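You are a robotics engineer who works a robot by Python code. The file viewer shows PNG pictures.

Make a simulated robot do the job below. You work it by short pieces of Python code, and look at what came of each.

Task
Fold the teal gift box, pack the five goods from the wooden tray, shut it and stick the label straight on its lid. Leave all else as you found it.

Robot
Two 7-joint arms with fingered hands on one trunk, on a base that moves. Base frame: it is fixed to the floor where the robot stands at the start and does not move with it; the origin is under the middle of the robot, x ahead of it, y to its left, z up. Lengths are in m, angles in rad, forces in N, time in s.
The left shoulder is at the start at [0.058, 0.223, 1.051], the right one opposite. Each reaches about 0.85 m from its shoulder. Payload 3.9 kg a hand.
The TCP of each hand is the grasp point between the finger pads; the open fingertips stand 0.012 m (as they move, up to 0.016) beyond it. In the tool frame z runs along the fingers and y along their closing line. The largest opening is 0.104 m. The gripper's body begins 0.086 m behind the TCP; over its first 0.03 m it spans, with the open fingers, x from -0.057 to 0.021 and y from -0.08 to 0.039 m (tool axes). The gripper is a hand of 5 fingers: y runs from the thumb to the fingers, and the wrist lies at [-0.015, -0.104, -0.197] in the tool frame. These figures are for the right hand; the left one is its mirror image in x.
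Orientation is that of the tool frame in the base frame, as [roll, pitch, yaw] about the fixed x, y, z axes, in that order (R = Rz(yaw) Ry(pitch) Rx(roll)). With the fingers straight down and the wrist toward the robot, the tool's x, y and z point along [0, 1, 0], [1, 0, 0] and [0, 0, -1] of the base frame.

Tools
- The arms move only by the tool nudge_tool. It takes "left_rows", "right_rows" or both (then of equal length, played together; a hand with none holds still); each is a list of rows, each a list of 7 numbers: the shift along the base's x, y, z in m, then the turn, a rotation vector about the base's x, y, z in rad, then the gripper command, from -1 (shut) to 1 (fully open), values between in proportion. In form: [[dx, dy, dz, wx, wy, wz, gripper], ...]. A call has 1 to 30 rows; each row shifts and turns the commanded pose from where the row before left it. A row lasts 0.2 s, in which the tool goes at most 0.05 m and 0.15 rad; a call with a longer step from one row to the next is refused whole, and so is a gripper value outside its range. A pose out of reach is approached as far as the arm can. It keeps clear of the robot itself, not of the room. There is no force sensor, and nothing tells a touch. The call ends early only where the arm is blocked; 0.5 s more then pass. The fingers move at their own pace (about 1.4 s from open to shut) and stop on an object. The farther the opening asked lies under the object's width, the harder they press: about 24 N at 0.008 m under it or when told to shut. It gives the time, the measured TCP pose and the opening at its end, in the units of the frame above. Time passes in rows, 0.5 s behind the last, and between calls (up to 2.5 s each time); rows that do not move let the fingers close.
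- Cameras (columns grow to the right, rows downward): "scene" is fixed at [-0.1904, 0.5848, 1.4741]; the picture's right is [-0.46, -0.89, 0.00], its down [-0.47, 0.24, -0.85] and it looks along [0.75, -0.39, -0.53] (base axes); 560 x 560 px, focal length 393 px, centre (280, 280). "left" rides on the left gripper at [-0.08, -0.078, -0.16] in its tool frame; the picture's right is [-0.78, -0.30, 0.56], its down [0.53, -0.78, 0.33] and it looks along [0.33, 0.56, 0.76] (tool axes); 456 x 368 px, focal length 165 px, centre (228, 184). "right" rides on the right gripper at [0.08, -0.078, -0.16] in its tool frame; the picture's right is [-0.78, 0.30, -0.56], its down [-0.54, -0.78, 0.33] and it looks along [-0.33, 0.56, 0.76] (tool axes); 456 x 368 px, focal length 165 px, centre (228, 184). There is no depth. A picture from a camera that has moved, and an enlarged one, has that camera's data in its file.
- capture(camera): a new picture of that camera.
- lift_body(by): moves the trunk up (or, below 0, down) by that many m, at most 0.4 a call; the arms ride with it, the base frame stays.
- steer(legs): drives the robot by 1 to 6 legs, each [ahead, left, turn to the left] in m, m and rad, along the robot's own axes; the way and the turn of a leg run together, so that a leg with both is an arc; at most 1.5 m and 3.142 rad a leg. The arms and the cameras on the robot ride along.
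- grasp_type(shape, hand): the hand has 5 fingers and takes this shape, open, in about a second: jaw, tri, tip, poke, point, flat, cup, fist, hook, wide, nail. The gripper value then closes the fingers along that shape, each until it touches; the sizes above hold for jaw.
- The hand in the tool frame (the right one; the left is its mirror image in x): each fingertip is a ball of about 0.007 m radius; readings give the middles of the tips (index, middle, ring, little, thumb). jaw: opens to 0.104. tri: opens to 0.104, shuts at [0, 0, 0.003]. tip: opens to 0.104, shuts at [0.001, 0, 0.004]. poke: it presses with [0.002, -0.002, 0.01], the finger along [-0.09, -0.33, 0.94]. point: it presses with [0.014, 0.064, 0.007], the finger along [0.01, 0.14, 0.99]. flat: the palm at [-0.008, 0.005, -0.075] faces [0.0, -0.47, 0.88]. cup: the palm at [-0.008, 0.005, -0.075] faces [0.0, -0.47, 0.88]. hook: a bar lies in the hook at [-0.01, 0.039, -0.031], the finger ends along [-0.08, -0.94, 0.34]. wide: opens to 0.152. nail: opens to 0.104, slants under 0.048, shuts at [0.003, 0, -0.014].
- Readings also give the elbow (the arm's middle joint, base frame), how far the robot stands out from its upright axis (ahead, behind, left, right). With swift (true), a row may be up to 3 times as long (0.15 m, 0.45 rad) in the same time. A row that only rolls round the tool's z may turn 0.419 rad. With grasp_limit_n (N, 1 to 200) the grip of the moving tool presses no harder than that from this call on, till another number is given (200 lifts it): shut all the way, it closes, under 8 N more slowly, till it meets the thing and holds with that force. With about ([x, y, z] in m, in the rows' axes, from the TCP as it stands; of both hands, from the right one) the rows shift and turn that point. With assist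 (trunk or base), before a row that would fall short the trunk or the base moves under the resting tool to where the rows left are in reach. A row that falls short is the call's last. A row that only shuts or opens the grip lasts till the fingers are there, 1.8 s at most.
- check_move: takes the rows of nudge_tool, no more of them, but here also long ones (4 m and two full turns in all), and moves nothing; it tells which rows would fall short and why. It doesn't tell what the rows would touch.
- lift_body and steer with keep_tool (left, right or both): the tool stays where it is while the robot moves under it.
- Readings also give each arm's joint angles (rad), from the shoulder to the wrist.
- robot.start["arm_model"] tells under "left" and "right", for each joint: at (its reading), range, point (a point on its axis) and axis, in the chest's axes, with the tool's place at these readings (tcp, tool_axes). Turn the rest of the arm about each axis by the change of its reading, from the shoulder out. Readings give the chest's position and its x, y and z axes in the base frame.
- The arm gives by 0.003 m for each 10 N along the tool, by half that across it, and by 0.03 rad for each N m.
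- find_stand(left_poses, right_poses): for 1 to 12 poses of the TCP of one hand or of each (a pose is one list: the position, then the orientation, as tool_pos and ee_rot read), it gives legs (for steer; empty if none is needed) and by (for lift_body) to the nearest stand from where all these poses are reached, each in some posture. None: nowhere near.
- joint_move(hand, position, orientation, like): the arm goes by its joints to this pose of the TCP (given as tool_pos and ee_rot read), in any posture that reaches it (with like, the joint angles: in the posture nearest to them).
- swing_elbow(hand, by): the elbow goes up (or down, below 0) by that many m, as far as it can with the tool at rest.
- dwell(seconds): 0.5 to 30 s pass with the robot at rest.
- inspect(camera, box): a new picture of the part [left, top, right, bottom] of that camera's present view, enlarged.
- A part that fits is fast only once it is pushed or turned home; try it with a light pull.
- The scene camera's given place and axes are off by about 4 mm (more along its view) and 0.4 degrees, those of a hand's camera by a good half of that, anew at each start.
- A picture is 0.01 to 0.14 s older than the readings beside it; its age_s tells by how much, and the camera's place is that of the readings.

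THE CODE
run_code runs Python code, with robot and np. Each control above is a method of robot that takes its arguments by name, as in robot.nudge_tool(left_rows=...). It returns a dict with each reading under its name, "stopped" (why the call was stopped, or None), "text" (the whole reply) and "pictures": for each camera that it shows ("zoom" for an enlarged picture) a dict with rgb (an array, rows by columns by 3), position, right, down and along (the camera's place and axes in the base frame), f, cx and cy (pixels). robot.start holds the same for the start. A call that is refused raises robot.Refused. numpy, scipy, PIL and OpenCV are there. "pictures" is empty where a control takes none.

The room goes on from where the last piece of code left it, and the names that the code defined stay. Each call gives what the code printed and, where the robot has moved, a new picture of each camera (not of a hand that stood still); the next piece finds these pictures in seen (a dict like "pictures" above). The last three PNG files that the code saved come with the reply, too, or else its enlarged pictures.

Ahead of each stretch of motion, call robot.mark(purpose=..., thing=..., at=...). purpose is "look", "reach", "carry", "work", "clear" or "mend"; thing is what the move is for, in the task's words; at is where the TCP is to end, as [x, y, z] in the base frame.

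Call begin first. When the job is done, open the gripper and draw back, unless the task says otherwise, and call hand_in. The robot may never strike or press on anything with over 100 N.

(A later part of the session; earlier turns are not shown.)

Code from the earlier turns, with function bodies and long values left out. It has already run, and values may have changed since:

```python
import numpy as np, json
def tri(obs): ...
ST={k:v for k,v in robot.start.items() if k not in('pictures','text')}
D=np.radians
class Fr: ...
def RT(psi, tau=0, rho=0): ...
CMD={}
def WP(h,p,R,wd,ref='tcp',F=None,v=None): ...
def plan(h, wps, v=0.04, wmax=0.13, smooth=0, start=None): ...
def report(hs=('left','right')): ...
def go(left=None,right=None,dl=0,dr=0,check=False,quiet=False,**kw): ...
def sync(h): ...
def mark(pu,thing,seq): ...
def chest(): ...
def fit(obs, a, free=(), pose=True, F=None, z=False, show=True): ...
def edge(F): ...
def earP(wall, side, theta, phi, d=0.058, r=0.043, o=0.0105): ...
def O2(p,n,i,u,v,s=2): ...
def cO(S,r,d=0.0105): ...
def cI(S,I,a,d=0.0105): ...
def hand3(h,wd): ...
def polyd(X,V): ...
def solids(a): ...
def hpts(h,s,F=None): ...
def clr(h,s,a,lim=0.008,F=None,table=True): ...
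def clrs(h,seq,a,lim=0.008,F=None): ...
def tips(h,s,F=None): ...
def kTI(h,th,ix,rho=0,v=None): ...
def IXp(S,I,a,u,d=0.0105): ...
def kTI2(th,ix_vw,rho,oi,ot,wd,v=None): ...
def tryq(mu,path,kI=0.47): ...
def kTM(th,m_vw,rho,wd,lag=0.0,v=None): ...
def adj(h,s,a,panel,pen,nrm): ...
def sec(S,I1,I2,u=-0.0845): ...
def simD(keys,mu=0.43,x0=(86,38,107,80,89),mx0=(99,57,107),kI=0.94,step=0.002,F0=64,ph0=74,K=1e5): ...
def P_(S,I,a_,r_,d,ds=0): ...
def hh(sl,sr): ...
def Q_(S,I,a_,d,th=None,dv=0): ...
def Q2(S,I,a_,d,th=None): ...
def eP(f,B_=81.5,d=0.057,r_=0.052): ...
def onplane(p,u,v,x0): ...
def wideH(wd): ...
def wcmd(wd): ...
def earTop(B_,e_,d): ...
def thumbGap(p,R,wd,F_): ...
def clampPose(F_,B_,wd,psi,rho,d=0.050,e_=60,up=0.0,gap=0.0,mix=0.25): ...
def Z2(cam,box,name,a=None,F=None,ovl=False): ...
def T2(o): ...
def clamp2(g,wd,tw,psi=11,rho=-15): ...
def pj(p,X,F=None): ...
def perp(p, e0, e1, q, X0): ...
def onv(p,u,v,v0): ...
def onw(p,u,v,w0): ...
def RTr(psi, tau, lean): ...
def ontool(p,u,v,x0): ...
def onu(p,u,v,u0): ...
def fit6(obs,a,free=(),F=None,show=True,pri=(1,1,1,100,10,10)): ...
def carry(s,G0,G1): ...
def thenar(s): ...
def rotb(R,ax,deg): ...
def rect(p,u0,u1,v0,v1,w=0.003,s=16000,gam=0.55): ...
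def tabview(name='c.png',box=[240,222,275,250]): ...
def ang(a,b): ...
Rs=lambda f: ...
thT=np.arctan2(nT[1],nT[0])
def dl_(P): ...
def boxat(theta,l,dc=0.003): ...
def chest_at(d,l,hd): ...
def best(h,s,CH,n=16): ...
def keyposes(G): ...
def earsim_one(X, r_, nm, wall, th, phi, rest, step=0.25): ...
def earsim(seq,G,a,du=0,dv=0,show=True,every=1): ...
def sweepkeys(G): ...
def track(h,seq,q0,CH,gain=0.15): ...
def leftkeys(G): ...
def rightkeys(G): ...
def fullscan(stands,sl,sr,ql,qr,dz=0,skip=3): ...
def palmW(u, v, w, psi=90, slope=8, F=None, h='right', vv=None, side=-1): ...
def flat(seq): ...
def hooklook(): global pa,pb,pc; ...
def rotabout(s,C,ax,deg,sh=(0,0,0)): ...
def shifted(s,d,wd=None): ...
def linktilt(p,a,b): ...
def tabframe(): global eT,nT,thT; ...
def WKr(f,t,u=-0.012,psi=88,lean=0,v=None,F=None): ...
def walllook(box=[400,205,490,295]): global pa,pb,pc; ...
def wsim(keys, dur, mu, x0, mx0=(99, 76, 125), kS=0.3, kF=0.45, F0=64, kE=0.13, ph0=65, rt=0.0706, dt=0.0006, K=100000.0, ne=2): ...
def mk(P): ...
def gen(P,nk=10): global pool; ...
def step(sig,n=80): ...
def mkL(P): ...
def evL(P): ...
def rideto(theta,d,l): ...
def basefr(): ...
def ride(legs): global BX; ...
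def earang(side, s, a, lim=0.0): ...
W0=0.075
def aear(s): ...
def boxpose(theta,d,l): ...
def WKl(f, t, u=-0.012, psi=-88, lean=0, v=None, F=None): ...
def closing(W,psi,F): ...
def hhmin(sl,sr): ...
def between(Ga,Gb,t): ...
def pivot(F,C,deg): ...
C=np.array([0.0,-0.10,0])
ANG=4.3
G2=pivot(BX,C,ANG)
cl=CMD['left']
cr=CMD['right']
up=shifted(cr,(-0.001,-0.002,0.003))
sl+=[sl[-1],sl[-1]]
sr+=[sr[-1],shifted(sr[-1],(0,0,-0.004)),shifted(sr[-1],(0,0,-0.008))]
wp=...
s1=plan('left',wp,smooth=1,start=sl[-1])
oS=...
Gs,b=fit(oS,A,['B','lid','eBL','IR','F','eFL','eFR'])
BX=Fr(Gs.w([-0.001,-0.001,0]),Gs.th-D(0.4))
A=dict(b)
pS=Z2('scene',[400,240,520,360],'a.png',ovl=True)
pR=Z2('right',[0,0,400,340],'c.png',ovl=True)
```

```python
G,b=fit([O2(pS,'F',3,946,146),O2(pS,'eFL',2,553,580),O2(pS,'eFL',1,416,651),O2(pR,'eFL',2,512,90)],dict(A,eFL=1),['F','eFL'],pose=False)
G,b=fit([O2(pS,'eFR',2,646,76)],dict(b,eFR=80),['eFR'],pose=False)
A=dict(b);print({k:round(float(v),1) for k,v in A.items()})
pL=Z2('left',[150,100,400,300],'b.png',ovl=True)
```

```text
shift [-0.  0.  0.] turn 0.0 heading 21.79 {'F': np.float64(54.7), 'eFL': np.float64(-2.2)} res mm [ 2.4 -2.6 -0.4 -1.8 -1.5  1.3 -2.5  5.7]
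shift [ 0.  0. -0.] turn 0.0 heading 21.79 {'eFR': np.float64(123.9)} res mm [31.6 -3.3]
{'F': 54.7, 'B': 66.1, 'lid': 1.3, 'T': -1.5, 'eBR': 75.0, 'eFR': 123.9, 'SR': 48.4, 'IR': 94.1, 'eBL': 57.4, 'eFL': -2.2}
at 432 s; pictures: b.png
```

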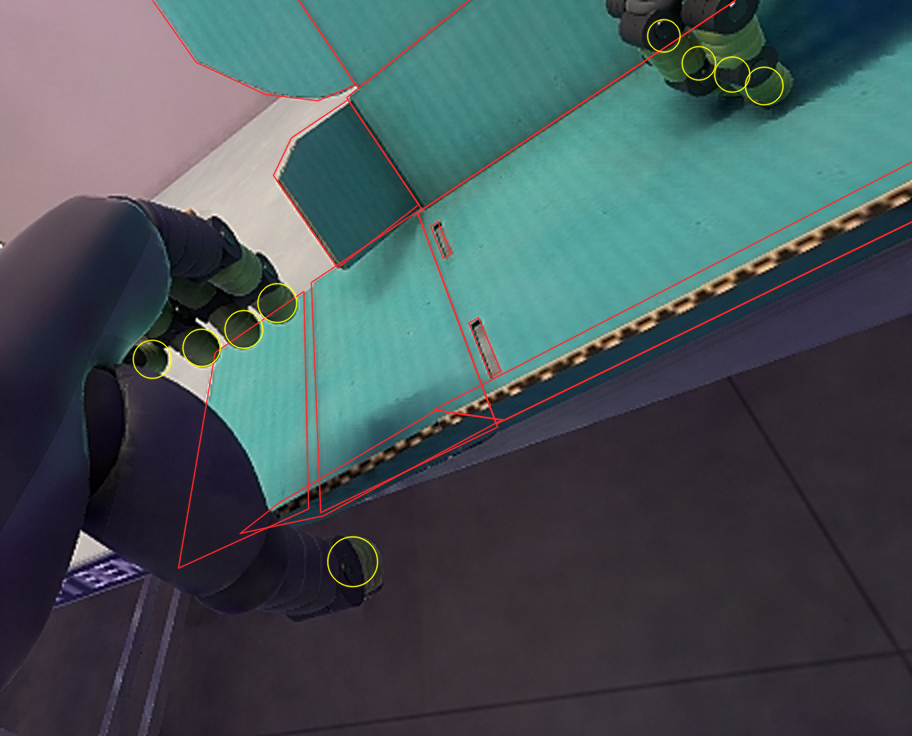

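```python
A.update(F=53,eFR=70,eBR=70,eFL=0);sync('left');CMD['left'][2]=W0
def earstate(s,a):
    e=earang(-1,s,a);f=earang(1,s,a);return (e and (int(e[0]),str(e[1])),f and (int(f[0]),str(f[1])))
Ae=dict(A,F=56,B=66)
K=[(5,26,0.075,0.034),(25,22,0.075,0.032),(45,15,0.078,0.028),(65,8,0.082,0.025),(85,3,0.086,0.022),(105,1,0.088,0.022),(120,0,0.088,0.022),(129,0,0.088,0.022)]
wp=[WP('left',earP(-1,1,56,ph,0.058,r,0.0115),RT(0,ta,0),wd,'thumb',v=0.017) for ph,ta,wd,r in K]
s2=plan('left',wp,smooth=1)
for s in s2:
    e,f=earstate(s,Ae);b=dict(Ae,eFL=e[0] if e else 0,eBL=max(f[0] if f else 57,57))
    print(np.round(BX.b(s[0]),3),e,f,tips('left',s)['thumb'],tips('left',s)['index'],clr('left',s,b,0.006),hhmin(s,CMD['right'])[0])
r=go(left=s2,check=True)
```

```text
[-0.082  0.179  0.055] (63, 'index') None [-0.121  0.178  0.033] [-0.041  0.174  0.071] {'index-eFL': 0} 0.164
[-0.067  0.183  0.052] (20, 'thumb') None [-0.106  0.183  0.031] [-0.026  0.177  0.068] {'thumb-eFL': 0} 0.163
[-0.052  0.183  0.055] (36, 'thumb') None [-0.092  0.183  0.035] [-0.01   0.177  0.068] {'thumb-eFL': 0} 0.16
[-0.036  0.178  0.058] (51, 'thumb') None [-0.079  0.178  0.041] [0.007 0.172 0.068] {'thumb-eFL': 0} 0.153
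[-0.022  0.17   0.059] (65, 'thumb') None [-0.068  0.17   0.046] [0.024 0.164 0.066] {'thumb-eFL': 1} 0.145
[-0.01   0.159  0.059] (76, 'thumb') (79, 'index') [-0.058  0.159  0.05 ] [0.038 0.153 0.062] {'thumb-eFL': 1, 'index-eBL': 1} 0.134
[-0.001  0.146  0.059] (86, 'thumb') (90, 'index') [-0.051  0.146  0.053] [0.048 0.14  0.058] {'thumb-eFL': 1, 'index-eBL': 1} 0.12
[0.003 0.13  0.058] (97, 'thumb') (104, 'index') [-0.048  0.13   0.053] [0.053 0.124 0.056] {'thumb-eFL': 1, 'index-eBL': 0} 0.106
[0.003 0.114 0.056] (112, 'thumb') (122, 'index') [-0.049  0.114  0.053] [0.053 0.108 0.053] {'thumb-eFL': 0, 'index-eBL': 0} 0.09
[-0.     0.098  0.053] (128, 'thumb') (135, 'index') [-0.052  0.098  0.05 ] [0.05  0.092 0.049] {'thumb-eFL': 0, 'index-eBL': 1} 0.073
10 rows: every row is in reach
left fingertips at the last pose, as now bent (base frame): [[0.573, -0.323, 0.849], [0.566, -0.307, 0.849], [0.56, -0.292, 0.853], [0.555, -0.279, 0.866], [0.486, -0.352, 0.85]]
at 432 s; pictures: scene
```

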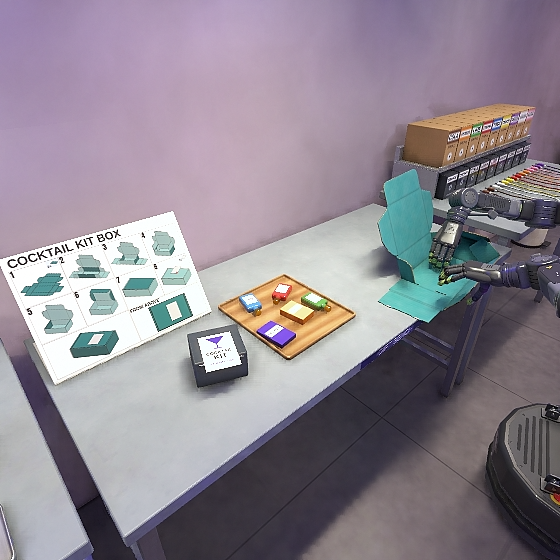

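```python
K=[([-0.075,0.182,0.055],24,0.08),([-0.045,0.187,0.052],15,0.094),([-0.012,0.191,0.05],7,0.104),([-0.003,0.186,0.05],5,0.104),([-0.002,0.17,0.052],4,0.102),([-0.002,0.14,0.055],2,0.095),([-0.0035,0.099,0.053],0,0.088)]
s2=plan('left',[WP('left',p,RT(0,ta,0),wd,v=0.015) for p,ta,wd in K],smooth=0)
for s in s2:
    e,f=earstate(s,Ae);b=dict(Ae,eFL=e[0] if e else 0,eBL=max(f[0] if f else 57,57))
    print(np.round(BX.b(s[0]),3),e,f,tips('left',s)['thumb'],tips('left',s)['index'],clr('left',s,dict(b,eBL=57),0.012))
r=go(left=s2,check=True)
```

```text
[-0.083  0.179  0.057] (63, 'index') None [-0.125  0.178  0.035] [-0.041  0.173  0.073] {'index-eFL': 0}
[-0.07   0.183  0.055] (16, 'thumb') None [-0.114  0.183  0.034] [-0.025  0.177  0.07 ] {'thumb-eFL': 0}
[-0.056  0.185  0.053] (30, 'thumb') None [-0.105  0.185  0.034] [-0.007  0.179  0.066] {'thumb-eFL': 0}
[-0.042  0.187  0.052] (40, 'thumb') None [-0.095  0.187  0.036] [0.011 0.181 0.062] {'thumb-eFL': 0}
[-0.028  0.189  0.051] (48, 'thumb') None [-0.084  0.189  0.038] [0.028 0.183 0.058] {'thumb-eFL': 0, 'index-eBL': 7}
[-0.014  0.191  0.05 ] (49, 'thumb') (52, 'index') [-0.072  0.191  0.04 ] [0.044 0.185 0.054] {'thumb-eFL': 0, 'index-eBL': 5}
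[-0.003  0.184  0.05 ] (55, 'thumb') (60, 'index') [-0.062  0.184  0.043] [0.056 0.178 0.052] {'thumb-eFL': 1, 'index-eBL': -3}
[-0.002  0.17   0.052] (67, 'thumb') (72, 'index') [-0.06   0.17   0.045] [0.056 0.164 0.053] {'thumb-eFL': 0, 'middle-eBL': 4, 'index-eBL': -8}
[-0.002  0.156  0.053] (79, 'thumb') (82, 'index') [-0.059  0.156  0.048] [0.054 0.15  0.053] {'thumb-eFL': 1, 'middle-eBL': -8, 'index-eBL': -1, 'ring-eBL': 6}
[-0.002  0.142  0.055] (89, 'thumb') (94, 'index') [-0.057  0.142  0.05 ] [0.052 0.136 0.053] {'thumb-eFL': 1, 'middle-eBL': -3, 'index-eBL': 11, 'ring-eBL': -6, 'little-eBL': 6}
[-0.002  0.127  0.054] (101, 'thumb') (107, 'index') [-0.056  0.127  0.051] [0.051 0.121 0.052] {'thumb-eFL': 1, 'middle-eBL': 9, 'ring-eBL': -5, 'little-eBL': -8}
[-0.003  0.113  0.054] (116, 'thumb') (121, 'index') [-0.056  0.113  0.051] [0.049 0.107 0.051] {'thumb-eFL': 0, 'ring-eBL': 8, 'little-eBL': 0}
[-0.003  0.099  0.053] (129, 'thumb') (132, 'index') [-0.055  0.099  0.051] [0.047 0.093 0.05 ] {'thumb-eFL': 0}
13 rows: every row is in reach
left fingertips at the last pose, as now bent (base frame): [[0.57, -0.324, 0.849], [0.563, -0.308, 0.849], [0.557, -0.293, 0.853], [0.552, -0.28, 0.866], [0.483, -0.353, 0.85]]
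at 432 s; pictures: scene
```

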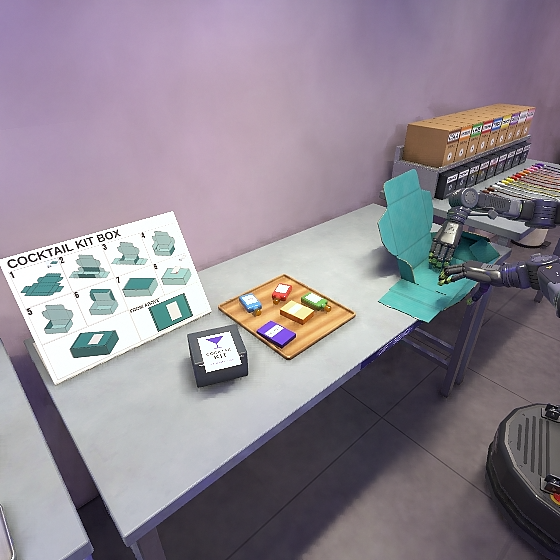

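```python
K=[([-0.075,0.182,0.055],24,0.08),([-0.045,0.186,0.052],15,0.094),([-0.013,0.189,0.05],7,0.104),([-0.004,0.184,0.05],5,0.104),([-0.002,0.17,0.052],4,0.102),([-0.002,0.14,0.055],2,0.095),([-0.0035,0.10,0.053],0,0.088)]
s2=plan('left',[WP('left',p,RT(0,ta,0),wd,v=0.015) for p,ta,wd in K],smooth=0)
mark('work','teal gift box: fold both left ears in',s2)
go(left=s2[:9])
A.update(eFL=79,eBL=82,F=56)
pS=Z2('scene',[380,220,520,360],'a.png',ovl=True)
pR=Z2('right',[170,30,370,200],'c.png',ovl=True)
```

```text
left tcp [0.0008 0.1569 0.0504] err mm [ 2.8  1.3 -3. ] rot deg [-0.1  0.3 -0.1] w 0.0935 elbow [-0.332  0.376  0.308] q [1.979, 0.611, -1.916, 1.679, 1.122, -0.932, 1.098]
    idx [0.0557 0.1508 0.0498] mid [0.0575 0.168  0.049 ] thumb [-0.052   0.1561  0.0449]
right tcp [ 0.0112 -0.0443  0.0138] err mm [1.7 1.3 8.3] rot deg [-0.6 -0.2  0.2] w 0.0608 elbow [-0.175 -0.357  0.148] q [1.36, 0.459, -1.004, 1.255, 1.599, -1.365, -0.84]
    idx [ 0.0009 -0.0078  0.01  ] mid [ 0.0186 -0.0066  0.0106] thumb [ 0.0162 -0.0808  0.0108]
t 434.0 chest [0.0715, -0.7031, 1.0563]
at 434 s; pictures: scene, left, a.png, c.png
```

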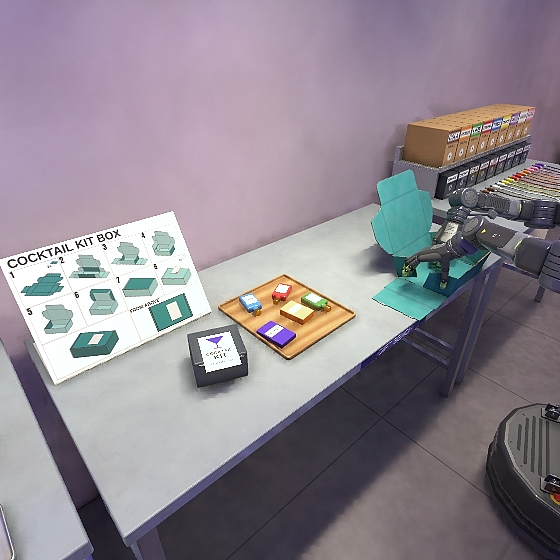

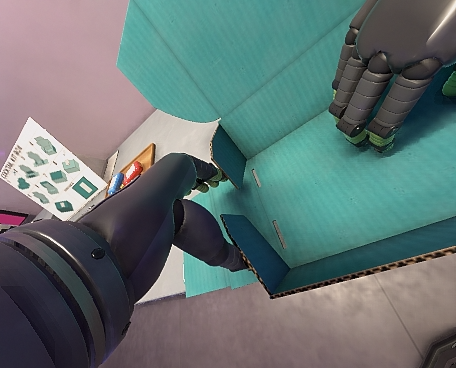

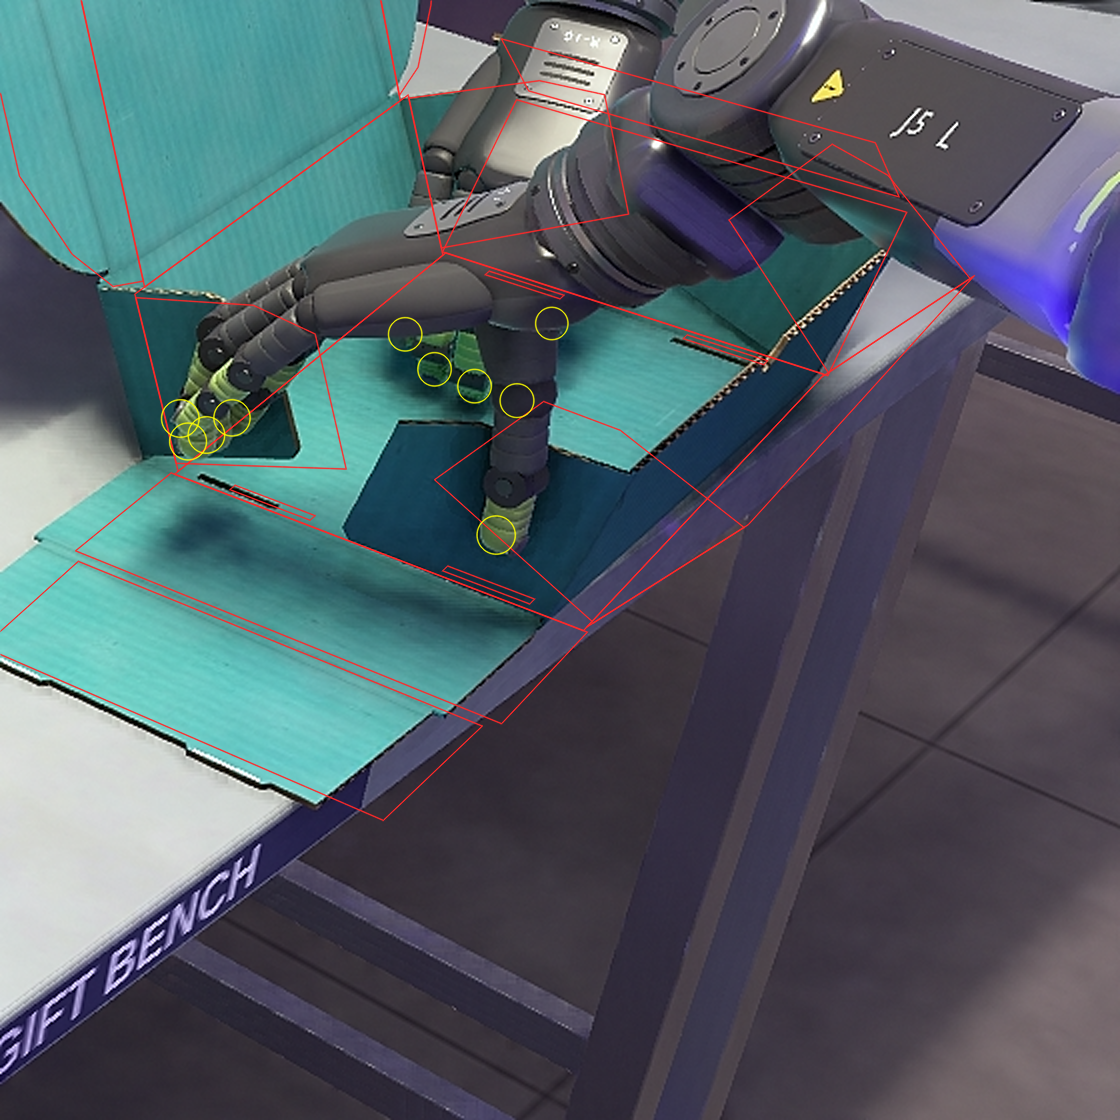

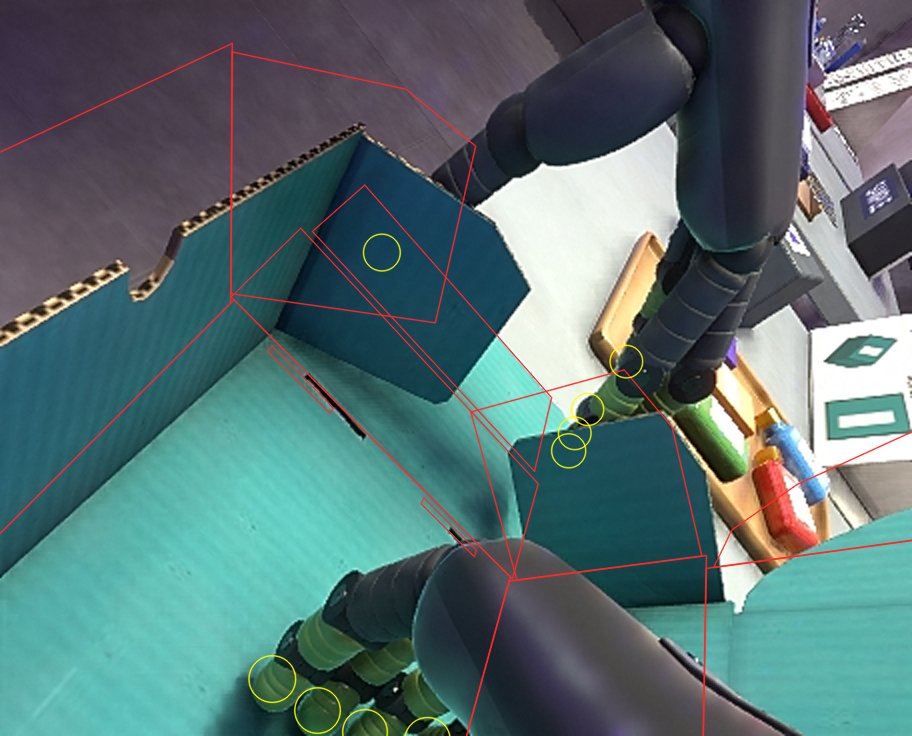

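```python
oS=[O2(pS,'IL',1,318,802),O2(pS,'SL',2,35,537),O2(pS,'SL',1,443,714),O2(pS,'slotL1','c',238,492),O2(pS,'base',1,540,622),O2(pS,'B',2,100,287),O2(pS,'F',2,634,469),O2(pS,'eFL',2,399,423),O2(pS,'eFL',1,342,531),O2(pS,'eBL',1,300,455),O2(pS,'slotR0','c',720,354)]
Gs,b=fit(oS,dict(A,F=80),['B','eBL','F','eFL'])
oH=[O2(pR,'slotL0','c',335,406),O2(pR,'base',1,276,331),O2(pR,'F',2,362,133),O2(pR,'eFL',2,529,289),O2(pR,'eFL',1,444,403),O2(pR,'B',2,727,602),O2(pR,'eBL',2,640,417)]
Gh,bh=fit(oH,b,['B','eBL','F','eFL'])
BX=Fr((Gs.O+Gh.O)/2,(Gs.th+Gh.th)/2);A=dict(b);print(dl_(BX.O),np.degrees(BX.th-thT),edge(BX));report()
pS=Z2('scene',[380,220,520,360],'a.png',ovl=True)
pL=Z2('left',[170,90,400,320],'b.png',ovl=True)
pR=Z2('left',[310,60,430,180],'c.png')
```

```text
shift [ 0.0067  0.0042 -0.    ] turn -2.84 heading 18.96 {'B': np.float64(63.5), 'eBL': np.float64(79.2), 'F': np.float64(77.4), 'eFL': np.float64(70.6)} res mm [-1.2  1.   0.7 -1.   0.9  0.1  0.7  0.2 -0.3  1.5 -0.1 -1.7  0.2 -0.4  0.3 -0.6 -0.1  0.6 -0.  -0.1 -1.1  0.1]
shift [ 0.0058 -0.0028 -0.    ] turn -5.65 heading 16.14 {'B': np.float64(68.8), 'eBL': np.float64(85.0), 'F': np.float64(77.6), 'eFL': np.float64(66.6)} res mm [-0.4  1.9 -0.8 -0.3  1.7 -2.2  0.6 -0.5 -0.8  0.4  1.4 -0.3  0.   0. ]
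(np.float64(0.08442007111683535), np.float64(-0.2384254109197494)) 1.6498545136636338 (np.float64(-0.0844550827057443), np.float64(0.028803354886649875))
left tcp [-0.0169  0.1553  0.0504] err mm [ 2.7  1.5 -3. ] rot deg [-0.1  0.2 -0.1] w 0.0935 elbow [-0.365  0.349  0.308] q [1.979, 0.611, -1.916, 1.679, 1.122, -0.932, 1.098]
    idx [0.0382 0.1533 0.0498] mid [0.0387 0.1706 0.049 ] thumb [-0.0695  0.1506  0.0449]
right tcp [ 0.0083 -0.0445  0.0138] err mm [1.6 1.4 8.3] rot deg [-0.6 -0.3  0.2] w 0.0608 elbow [-0.154 -0.371  0.148] q [1.36, 0.459, -1.004, 1.255, 1.599, -1.365, -0.84]
    idx [-0.0046 -0.0089  0.01  ] mid [ 0.0129 -0.0064  0.0106] thumb [ 0.016  -0.0806  0.0108]
t 434.0 chest [0.0715, -0.7031, 1.0563]
at 434 s; pictures: a.png, b.png, c.png
```

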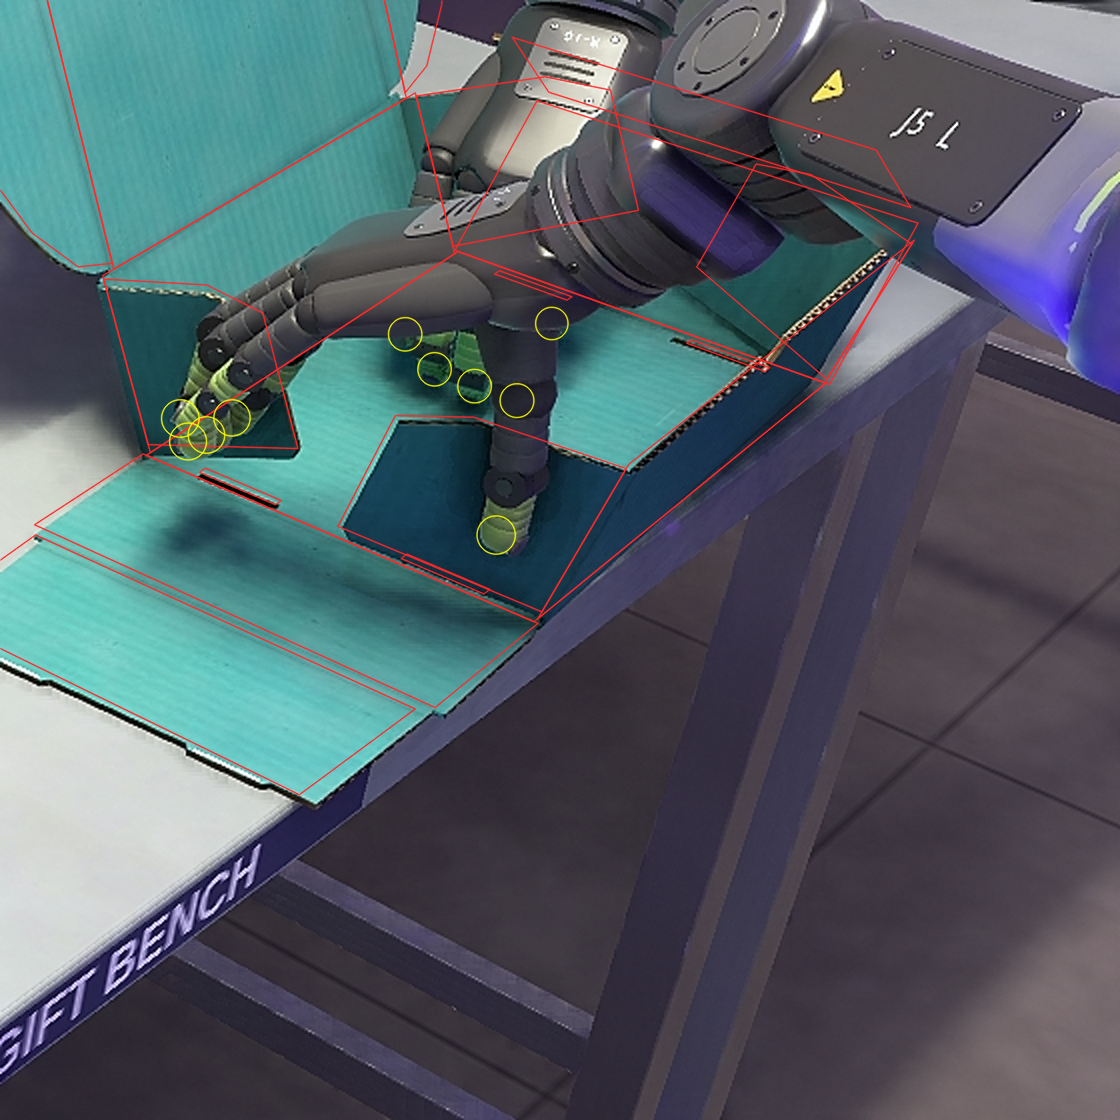

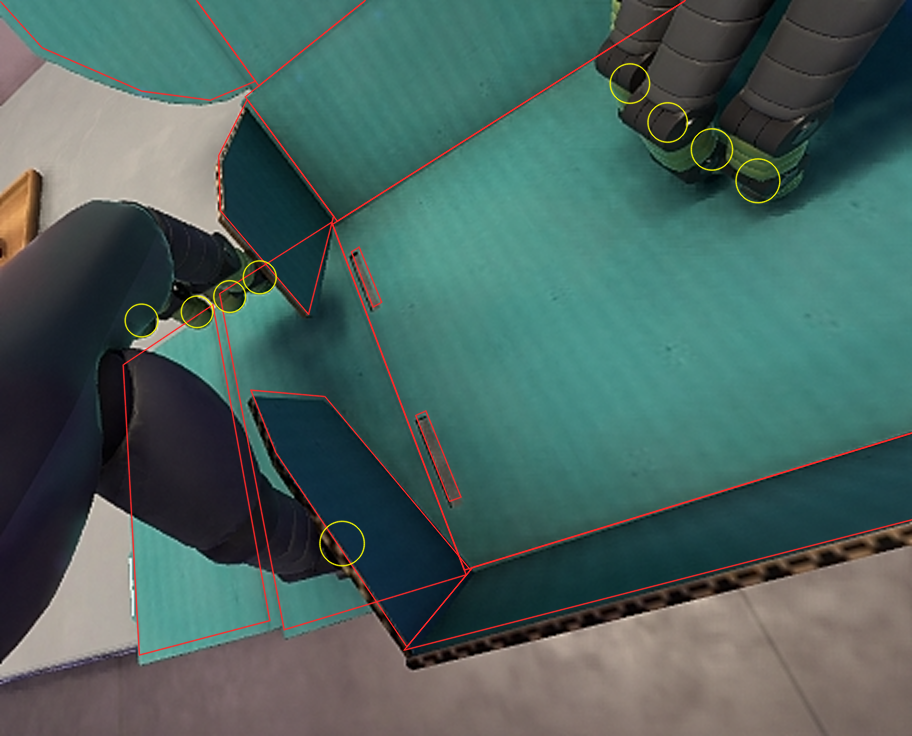

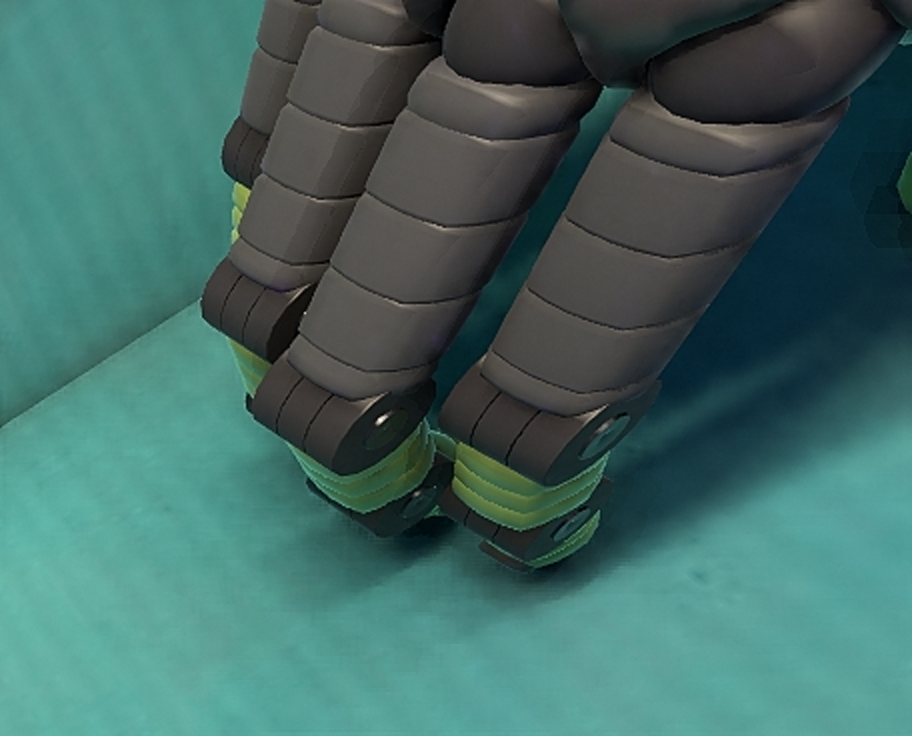

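```python
BX=Fr(Gs.O*0.7+Gh.O*0.3,Gs.th-D(0.4));print(np.round(BX.b(CMD['left'][0]),4))
s3=plan('left',[WP('left',[-0.009,0.135,0.054],RT(0,1,0),0.092,v=0.012),WP('left',[-0.005,0.101,0.053],RT(0,0,0),0.088,v=0.012)])
for F_ in(50,60,70): print(F_,earstate(s3[-1],dict(A,F=F_,B=60)))
go(left=s3)
A.update(eFL=125,eBL=125,F=58,B=60)
pS=Z2('scene',[380,220,520,360],'a.png',ovl=True)
pL=Z2('left',[130,90,380,340],'b.png',ovl=True)
```

```text
[-0.0171  0.1527  0.0534]
50 ((127, 'thumb'), (129, 'index'))
60 ((130, 'thumb'), (129, 'index'))
70 ((134, 'thumb'), (129, 'index'))
left tcp [-0.0035  0.1004  0.0506] err mm [ 1.5 -0.6 -2.4] rot deg [ 0.1 -0.   0.4] w 0.0872 elbow [-0.326  0.323  0.313] q [1.97, 0.466, -1.895, 1.595, 1.203, -0.965, 1.068]
    idx [0.0413 0.0954 0.0458] mid [0.0455 0.1113 0.0463] thumb [-0.0436  0.1014  0.0457]
right tcp [ 0.0078 -0.0457  0.0137] err mm [2.  1.8 8.2] rot deg [-0.5 -0.4  0.2] w 0.0606 elbow [-0.161 -0.369  0.148] q [1.36, 0.459, -1.004, 1.255, 1.599, -1.363, -0.843]
    idx [-0.0044 -0.0099  0.0099] mid [ 0.0131 -0.0076  0.0106] thumb [ 0.0145 -0.0817  0.0104]
t 435.6 chest [0.072, -0.7031, 1.0566]
at 436 s; pictures: scene, left, a.png, b.png
```

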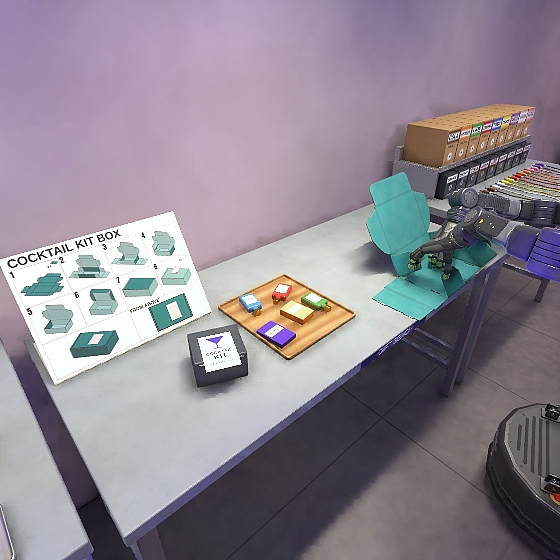

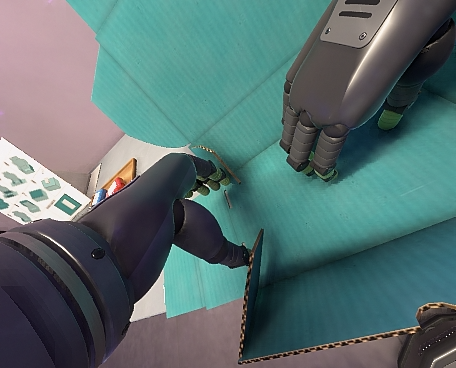

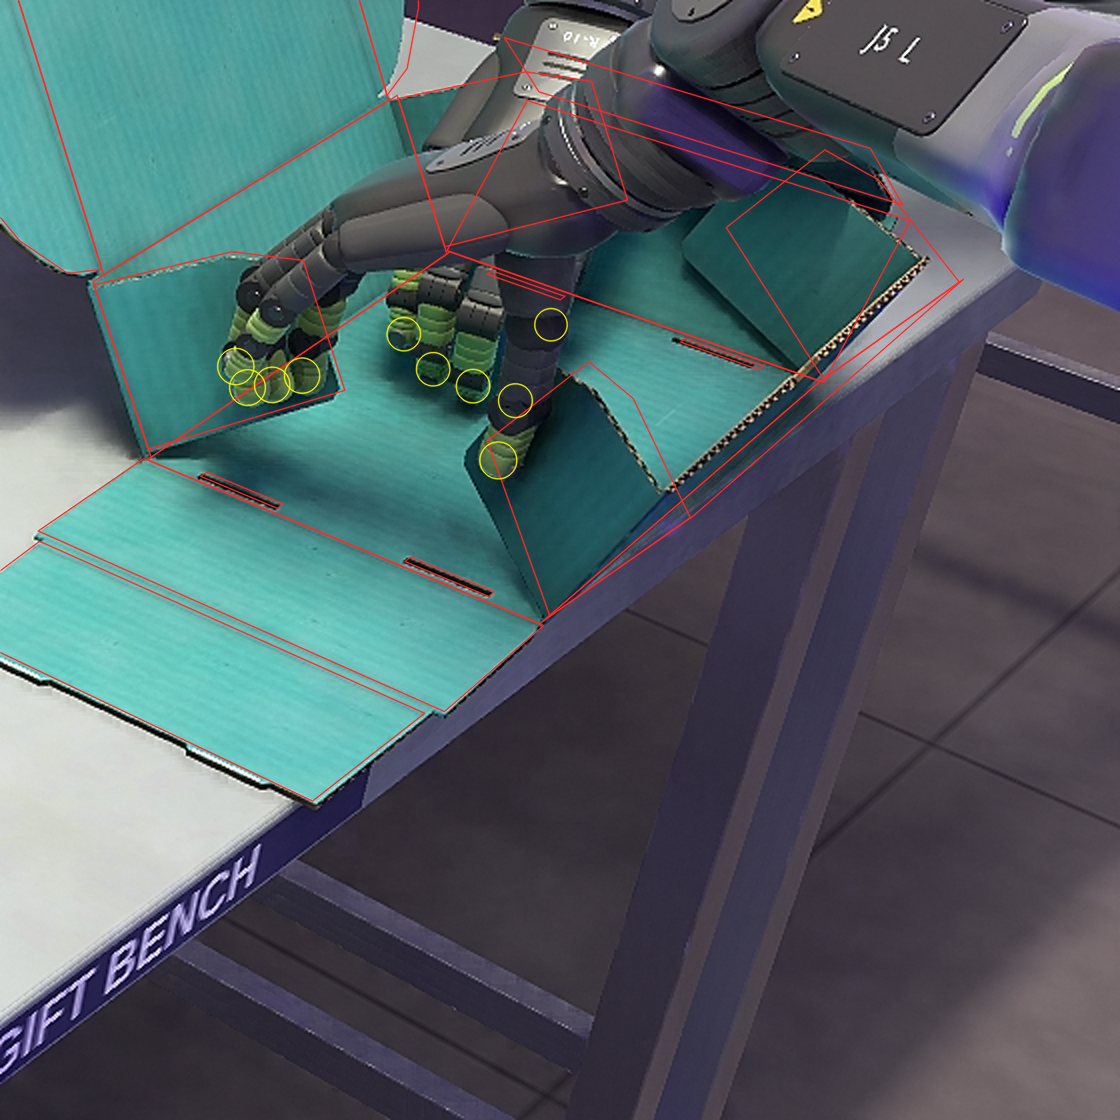

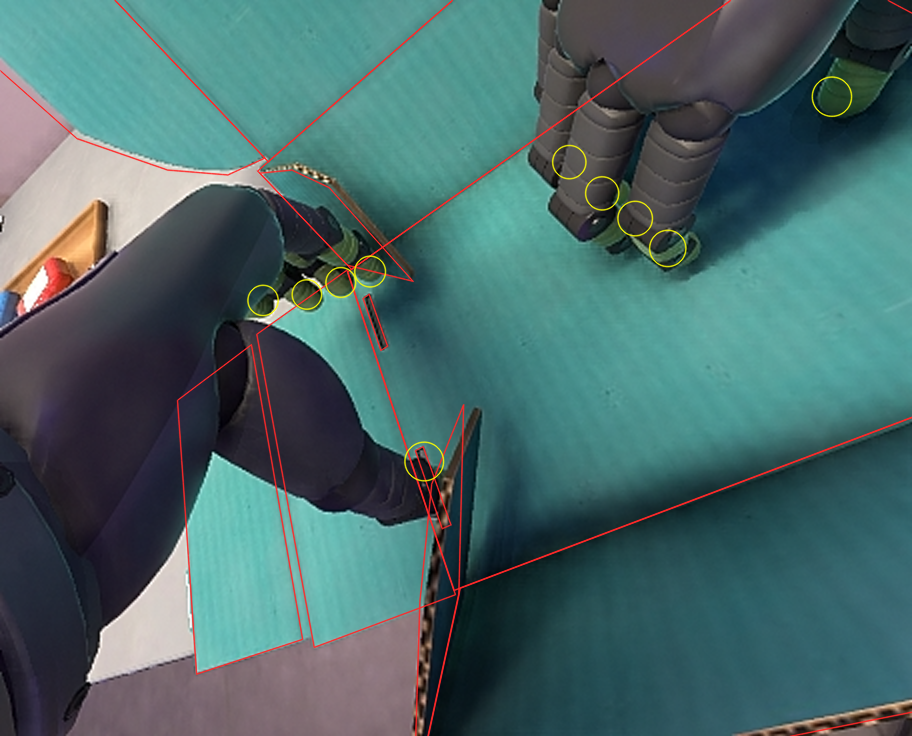

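```python
A.update(eFL=62,eBL=62,F=53,B=64)
print(edge(BX),np.round(BX.b(CMD['left'][0]),4))
PSI=-30
wp=[WP('left',[-0.005,0.15,0.054],RT(0,0,0),0.096,v=0.025),WP('left',[-0.012,0.205,0.058],RT(-4,4,0),0.104,v=0.035),WP('left',[-0.005,0.245,0.055],RT(-18,14,0),0.104,'index'),WP('left',[-0.02,0.245,0.02],RT(PSI,25,0),0.104,'index',v=0.025)]
d1=plan('left',wp,smooth=1)
clrs('left',d1,A,0.012)
dp=WP('left',[-0.02,0.245,0.0045],RT(PSI,25,0),0.104,'index')[:3];print(tips('left',dp))
C=np.array([0.012,-0.075,0]);ANG=5.5;G2=pivot(BX,C,ANG);print(dl_(G2.O),edge(G2),edge(G2)[0]+0.288*edge(G2)[1])
def Lw(x): return np.array([-x[0],x[1]])
def LP(u,vw,psi,tau,wd,rho=0,v=None,F=None,ref='index'): return WP('left',[u,vw[0],vw[1]],RT(psi,tau,rho),wd,ref,F=F,v=v)
d2=[carry(dp,BX,pivot(BX,C,ANG*t)) for t in(0.15,0.4,0.65,0.88,1)]
wp=[LP(-0.05,(0.265,0.035),-38,35,0.09,F=G2),LP(-0.085,(0.315,0.015),-48,48,0.07,F=G2),LP(-0.085,(0.312,-0.016),-50,50,0.07,F=G2),LP(-0.066,(0.279,-0.026),-50,50,0.07,F=G2)]
d3=plan('left',wp,v=0.03,smooth=1,start=d2[-1])
clrs('left',d3,A,0.015,F=G2)
wp=[LP(-0.066,Lw(cI(0,0,0.066)),-50,50,0.07,F=G2),LP(-0.066,Lw(cI(12,12,0.064)),-50,50,0.07,F=G2),LP(-0.062,Lw(cI(26,26,0.055)),-52,50,0.07,F=G2),LP(-0.05,Lw(cI(45,28,0.02)),-58,48,0.06,F=G2),LP(-0.04,Lw(cO(68,0.064)),-64,45,0.05,F=G2),LP(-0.035,Lw(cO(90,0.06)),-68,42,0.05,F=G2)]
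d4=plan('left',wp,v=0.018,smooth=1,start=d3[-1])
Q,E,M,EL=track('left',d1+[dp]+d2+d3+d4,ST['left_joint angles'],chest());print(np.round(E.max()*1e3,1),np.round(M.min(0),2),np.round(np.abs(np.diff(Q,axis=0)).max(),2));print(np.round([G2.b(e) for e in EL[::5]],2))
r=go(left=d1+[dp]+d2+d3+d4,check=True)
```

```text
(np.float64(-0.08455276361121006), np.float64(0.04639981152983962)) [-0.005  0.101  0.053]
0 [-0.005  0.123  0.053] 0.47 {'middle-eBL': 10, 'ring-eBL': -5, 'little-eBL': -6}
1 [-0.006  0.147  0.054] 0.471 {'thumb-eFL': -4, 'middle-eBL': -9, 'index-eBL': 4, 'ring-eBL': 3}
2 [-0.008  0.175  0.056] 0.466 {'thumb-eFL': 1, 'middle-eBL': 10, 'index-eBL': -7}
3 [-0.016  0.204  0.056] 0.459 {}
4 [-0.03   0.23   0.053] 0.448 {}
5 [-0.046  0.253  0.046] 0.44 {}
6 [-0.057  0.267  0.034] 0.441 {}
7 [-0.062  0.274  0.017] 0.45 {}
8 [-0.064  0.277 -0.002] 0.464 {'middle-IL': 10, 'index-IL': 10}
{'thumb': array([-0.11 ,  0.304, -0.044]), 'index': array([-0.02 ,  0.245,  0.004]), 'middle': array([-0.011,  0.259,  0.004]), 'ring': array([-0.003,  0.275,  0.008])}
(np.float64(0.07740568545952489), np.float64(-0.23884652816017113)) (np.float64(-0.07819672629542246), np.float64(0.1433292251348496)) -0.036917909456585775
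0 [-0.073  0.288 -0.004] 0.429 {'middle-IL': 10, 'index-IL': 10, 'ring-IL': 14, 'middle-table': 13, 'index-table': 13}
1 [-0.082  0.3    0.002] 0.443 {}
2 [-0.09   0.317 -0.001] 0.468 {}
3 [-0.097  0.332 -0.013] 0.498 {'index-IL': 13}
4 [-0.098  0.336 -0.03 ] 0.521 {'index-IL': 14}
5 [-0.092  0.325 -0.046] 0.53 {'index-IL': 12}
6 [-0.08   0.305 -0.056] 0.53 {'middle-IL': 4, 'index-IL': 5, 'ring-IL': 14, 'ring-table': -30, 'little-table': -21}
0.3 [1.05 0.93 0.75 0.71 0.67 0.77 1.51] 0.38
[[-0.29  0.37  0.29]
 [-0.41  0.47  0.21]
 [-0.47  0.47  0.13]
 [-0.52  0.48  0.12]
 [-0.5   0.38  0.  ]
 [-0.49  0.38  0.  ]
 [-0.45  0.39  0.02]]
35 rows: every row is in reach
left fingertips at the last pose, as now bent (base frame): [[0.486, -0.322, 0.874], [0.499, -0.31, 0.876], [0.508, -0.296, 0.879], [0.51, -0.278, 0.89], [0.438, -0.266, 0.809]]
at 436 s; pictures: scene
```

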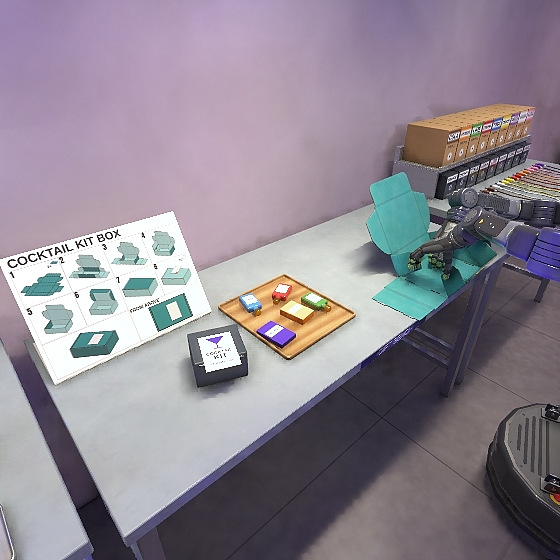

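```python
dmid=WP('left',[-0.02,0.245,0.011],RT(PSI,25,0),0.104,'index')[:3]
mark('reach','teal gift box: left side panel',[dp])
go(left=d1+[dmid,dp],quiet=True);report(('left',))
mark('work','teal gift box: pull the left side panel over the table edge',d2)
go(left=d2+[d2[-1]],quiet=True);BX=G2;report()
pS=Z2('scene',[360,220,520,380],'a.png',ovl=True)
pL=Z2('left',[100,0,456,290],'b.png',ovl=True)
```

```text
left tcp [-0.0638  0.2801 -0.0151] err mm [0.4 2.6 2. ] rot deg [-0.6 -0.5  0.7] w 0.102 elbow [-0.503  0.431  0.198] q [1.407, 1.112, -1.538, 1.59, 2.224, -0.33, -0.901]
    idx [-0.0203  0.249   0.0083] mid [-0.0099  0.2621  0.0088] thumb [-0.1095  0.3052 -0.0424]
t 439.0 chest [0.0694, -0.7024, 1.057]
left tcp [-0.0614  0.2806 -0.0149] err mm [2.8 3.1 2.2] rot deg [-0.7 -1.   0.5] w 0.1016 elbow [-0.468  0.491  0.234] q [1.651, 1.197, -1.888, 1.789, 1.894, -0.101, -0.464]
    idx [-0.0193  0.2508  0.0072] mid [-0.0084  0.2626  0.0072] thumb [-0.1068  0.3058 -0.0426]
right tcp [ 0.008  -0.0464  0.0132] err mm [-0.4  0.5  7.7] rot deg [-0.5 -0.1  0.1] w 0.0618 elbow [-0.19  -0.349  0.147] q [1.356, 0.456, -1.004, 1.248, 1.599, -1.363, -0.843]
    idx [-0.0007 -0.0096  0.0094] mid [ 0.017  -0.0091  0.01  ] thumb [ 0.0087 -0.0856  0.0098]
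t 440.6 chest [0.0695, -0.7026, 1.0569]
at 441 s; pictures: scene, left, a.png, b.png
```

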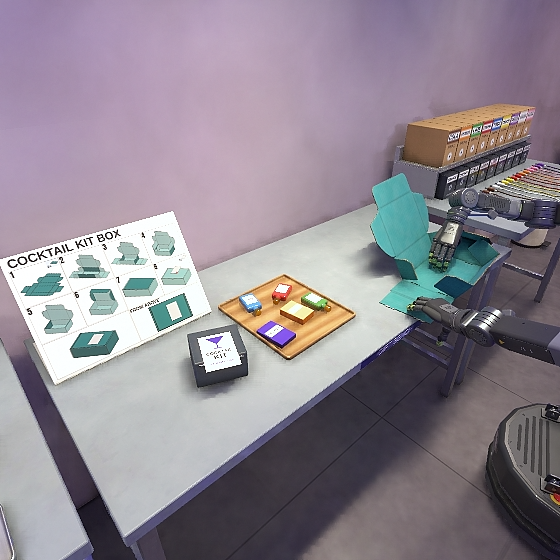

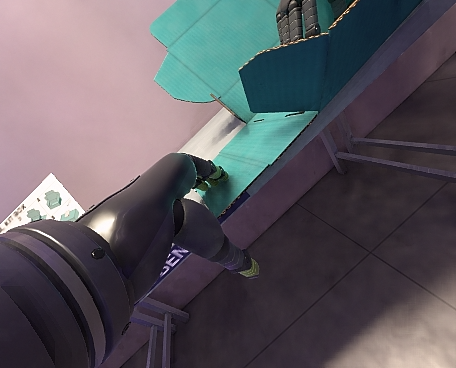

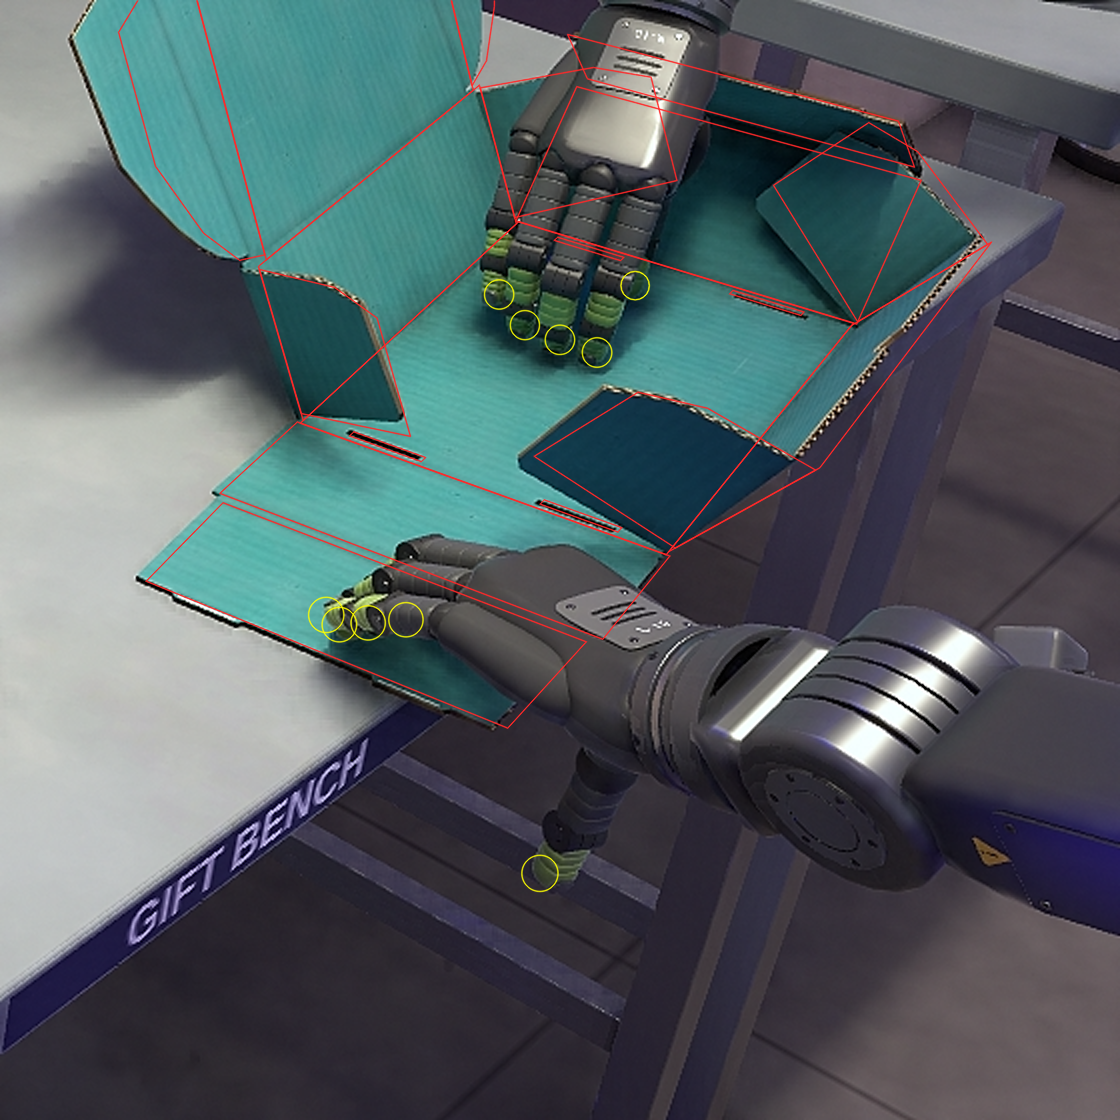

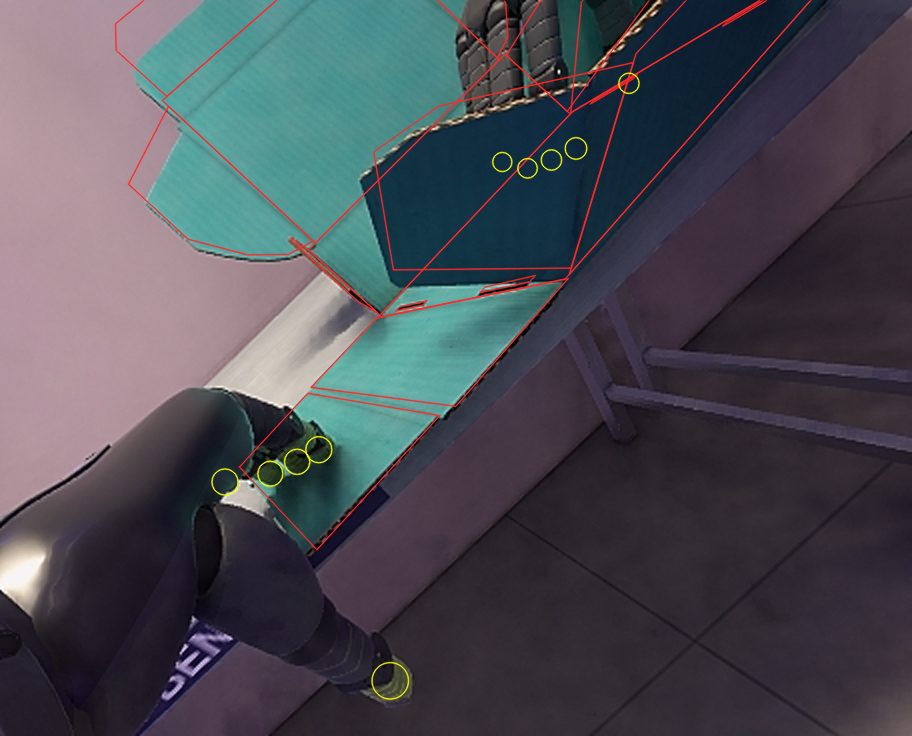

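```python
oS=[O2(pS,'IL',2,137,577),O2(pS,'IL',1,494,725),O2(pS,'SL',2,213,492),O2(pS,'slotL1','c',385,444),O2(pS,'slotL0','c',576,516),O2(pS,'base',1,665,552),O2(pS,'F',2,797,457),O2(pS,'F',3,982,237),O2(pS,'B',2,243,267),O2(pS,'eFL',2,607,386),O2(pS,'eFL',1,519,461),O2(pS,'eBL',1,402,420),O2(pS,'fL',4,72,40),O2(pS,'IR',1,905,122)]
Gs,b=fit(oS,A,['B','lid','eBL','F','eFL','IR'])
oH=[O2(pL,'IL',1,308,552),O2(pL,'SL',1,453,410),O2(pL,'base',1,567,280),O2(pL,'base',2,381,316),O2(pL,'slotL0','c',505,289),O2(pL,'slotL1','c',411,307),O2(pL,'SL',2,311,388)]
Gh,bh=fit(oH,b,[],z=True)
BX=Fr(Gs.O*0.5+Gh.O*0.5,(Gs.th+Gh.th)/2);BX.O[2]=Gs.O[2];A=dict(b);print(dl_(BX.O),np.degrees(BX.th-thT),edge(BX))
X,res=tri([(pS,494/2,725/2),(pL,308/2,552/2)]);print('corner',np.round(BX.b(X),4),res)
print('table edge scene',[np.round(onw(pS,u,v,0),4) for u,v in((2,995),(380,727))])
wp=[LP(-0.05,(0.272,0.035),-34,35,0.09),LP(-0.088,(0.318,0.017),-40,48,0.07),LP(-0.09,(0.315,-0.016),-40,50,0.07),LP(-0.068,(0.279,-0.024),-40,50,0.07)]
d3=plan('left',wp,v=0.03,smooth=1)
clrs('left',d3,A,0.015);print(tips('left',d3[-1]))
```

```text
shift [-0.001  0.001 -0.   ] turn -1.0 heading 23.06 {'B': np.float64(58.6), 'lid': np.float64(0.0), 'eBL': np.float64(62.8), 'F': np.float64(58.7), 'eFL': np.float64(63.4), 'IR': np.float64(93.2)} res mm [ 0.2 -0.1  0.3  0.5  0.6 -0.7 -0.4  0.7  0.   0.1 -1.8  1.6  1.2 -0.8  1.1 -1.5 -0.2 -0.2  0.5  0.3 -1.4 -0.4  0.1  0.1 -0.  -0.1 -0.2 -0.1]
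shift [-0.005   0.0014 -0.0001] turn -1.18 heading 22.87 {} res mm [ 1.2  0.8 -0.4  0.6 -0.7  1.2 -1.5  0.6  0.7 -1.2  0.6 -0.9  0.3 -1. ]
(np.float64(0.07428332217648506), np.float64(-0.23809474282471982)) 7.065583024377217 (np.float64(-0.07485174596368747), np.float64(0.12394662108354293))
corner [-0.076   0.2884  0.0034] [array([0.1, 0.8]), array([-0.3, -0.8])]
table edge scene [array([-0.0078,  0.5388,  0.    ]), array([-0.0411,  0.3132,  0.    ])]
0 [-0.076  0.29  -0.004] 0.429 {'middle-IL': 11, 'index-IL': 11, 'ring-IL': 15, 'middle-table': 14, 'index-table': 14}
1 [-0.086  0.307  0.002] 0.441 {}
2 [-0.097  0.324 -0.003] 0.461 {}
3 [-0.105  0.337 -0.016] 0.486 {}
4 [-0.106  0.336 -0.034] 0.496 {}
5 [-0.099  0.322 -0.047] 0.499 {'index-IL': 13}
6 [-0.087  0.302 -0.054] 0.498 {'middle-IL': 4, 'index-IL': 4}
{'thumb': array([-0.106,  0.319, -0.088]), 'index': array([-0.068,  0.279, -0.024]), 'middle': array([-0.057,  0.292, -0.024]), 'ring': array([-0.047,  0.306, -0.021])}
at 441 s; pictures: none, as the robot has not moved
```

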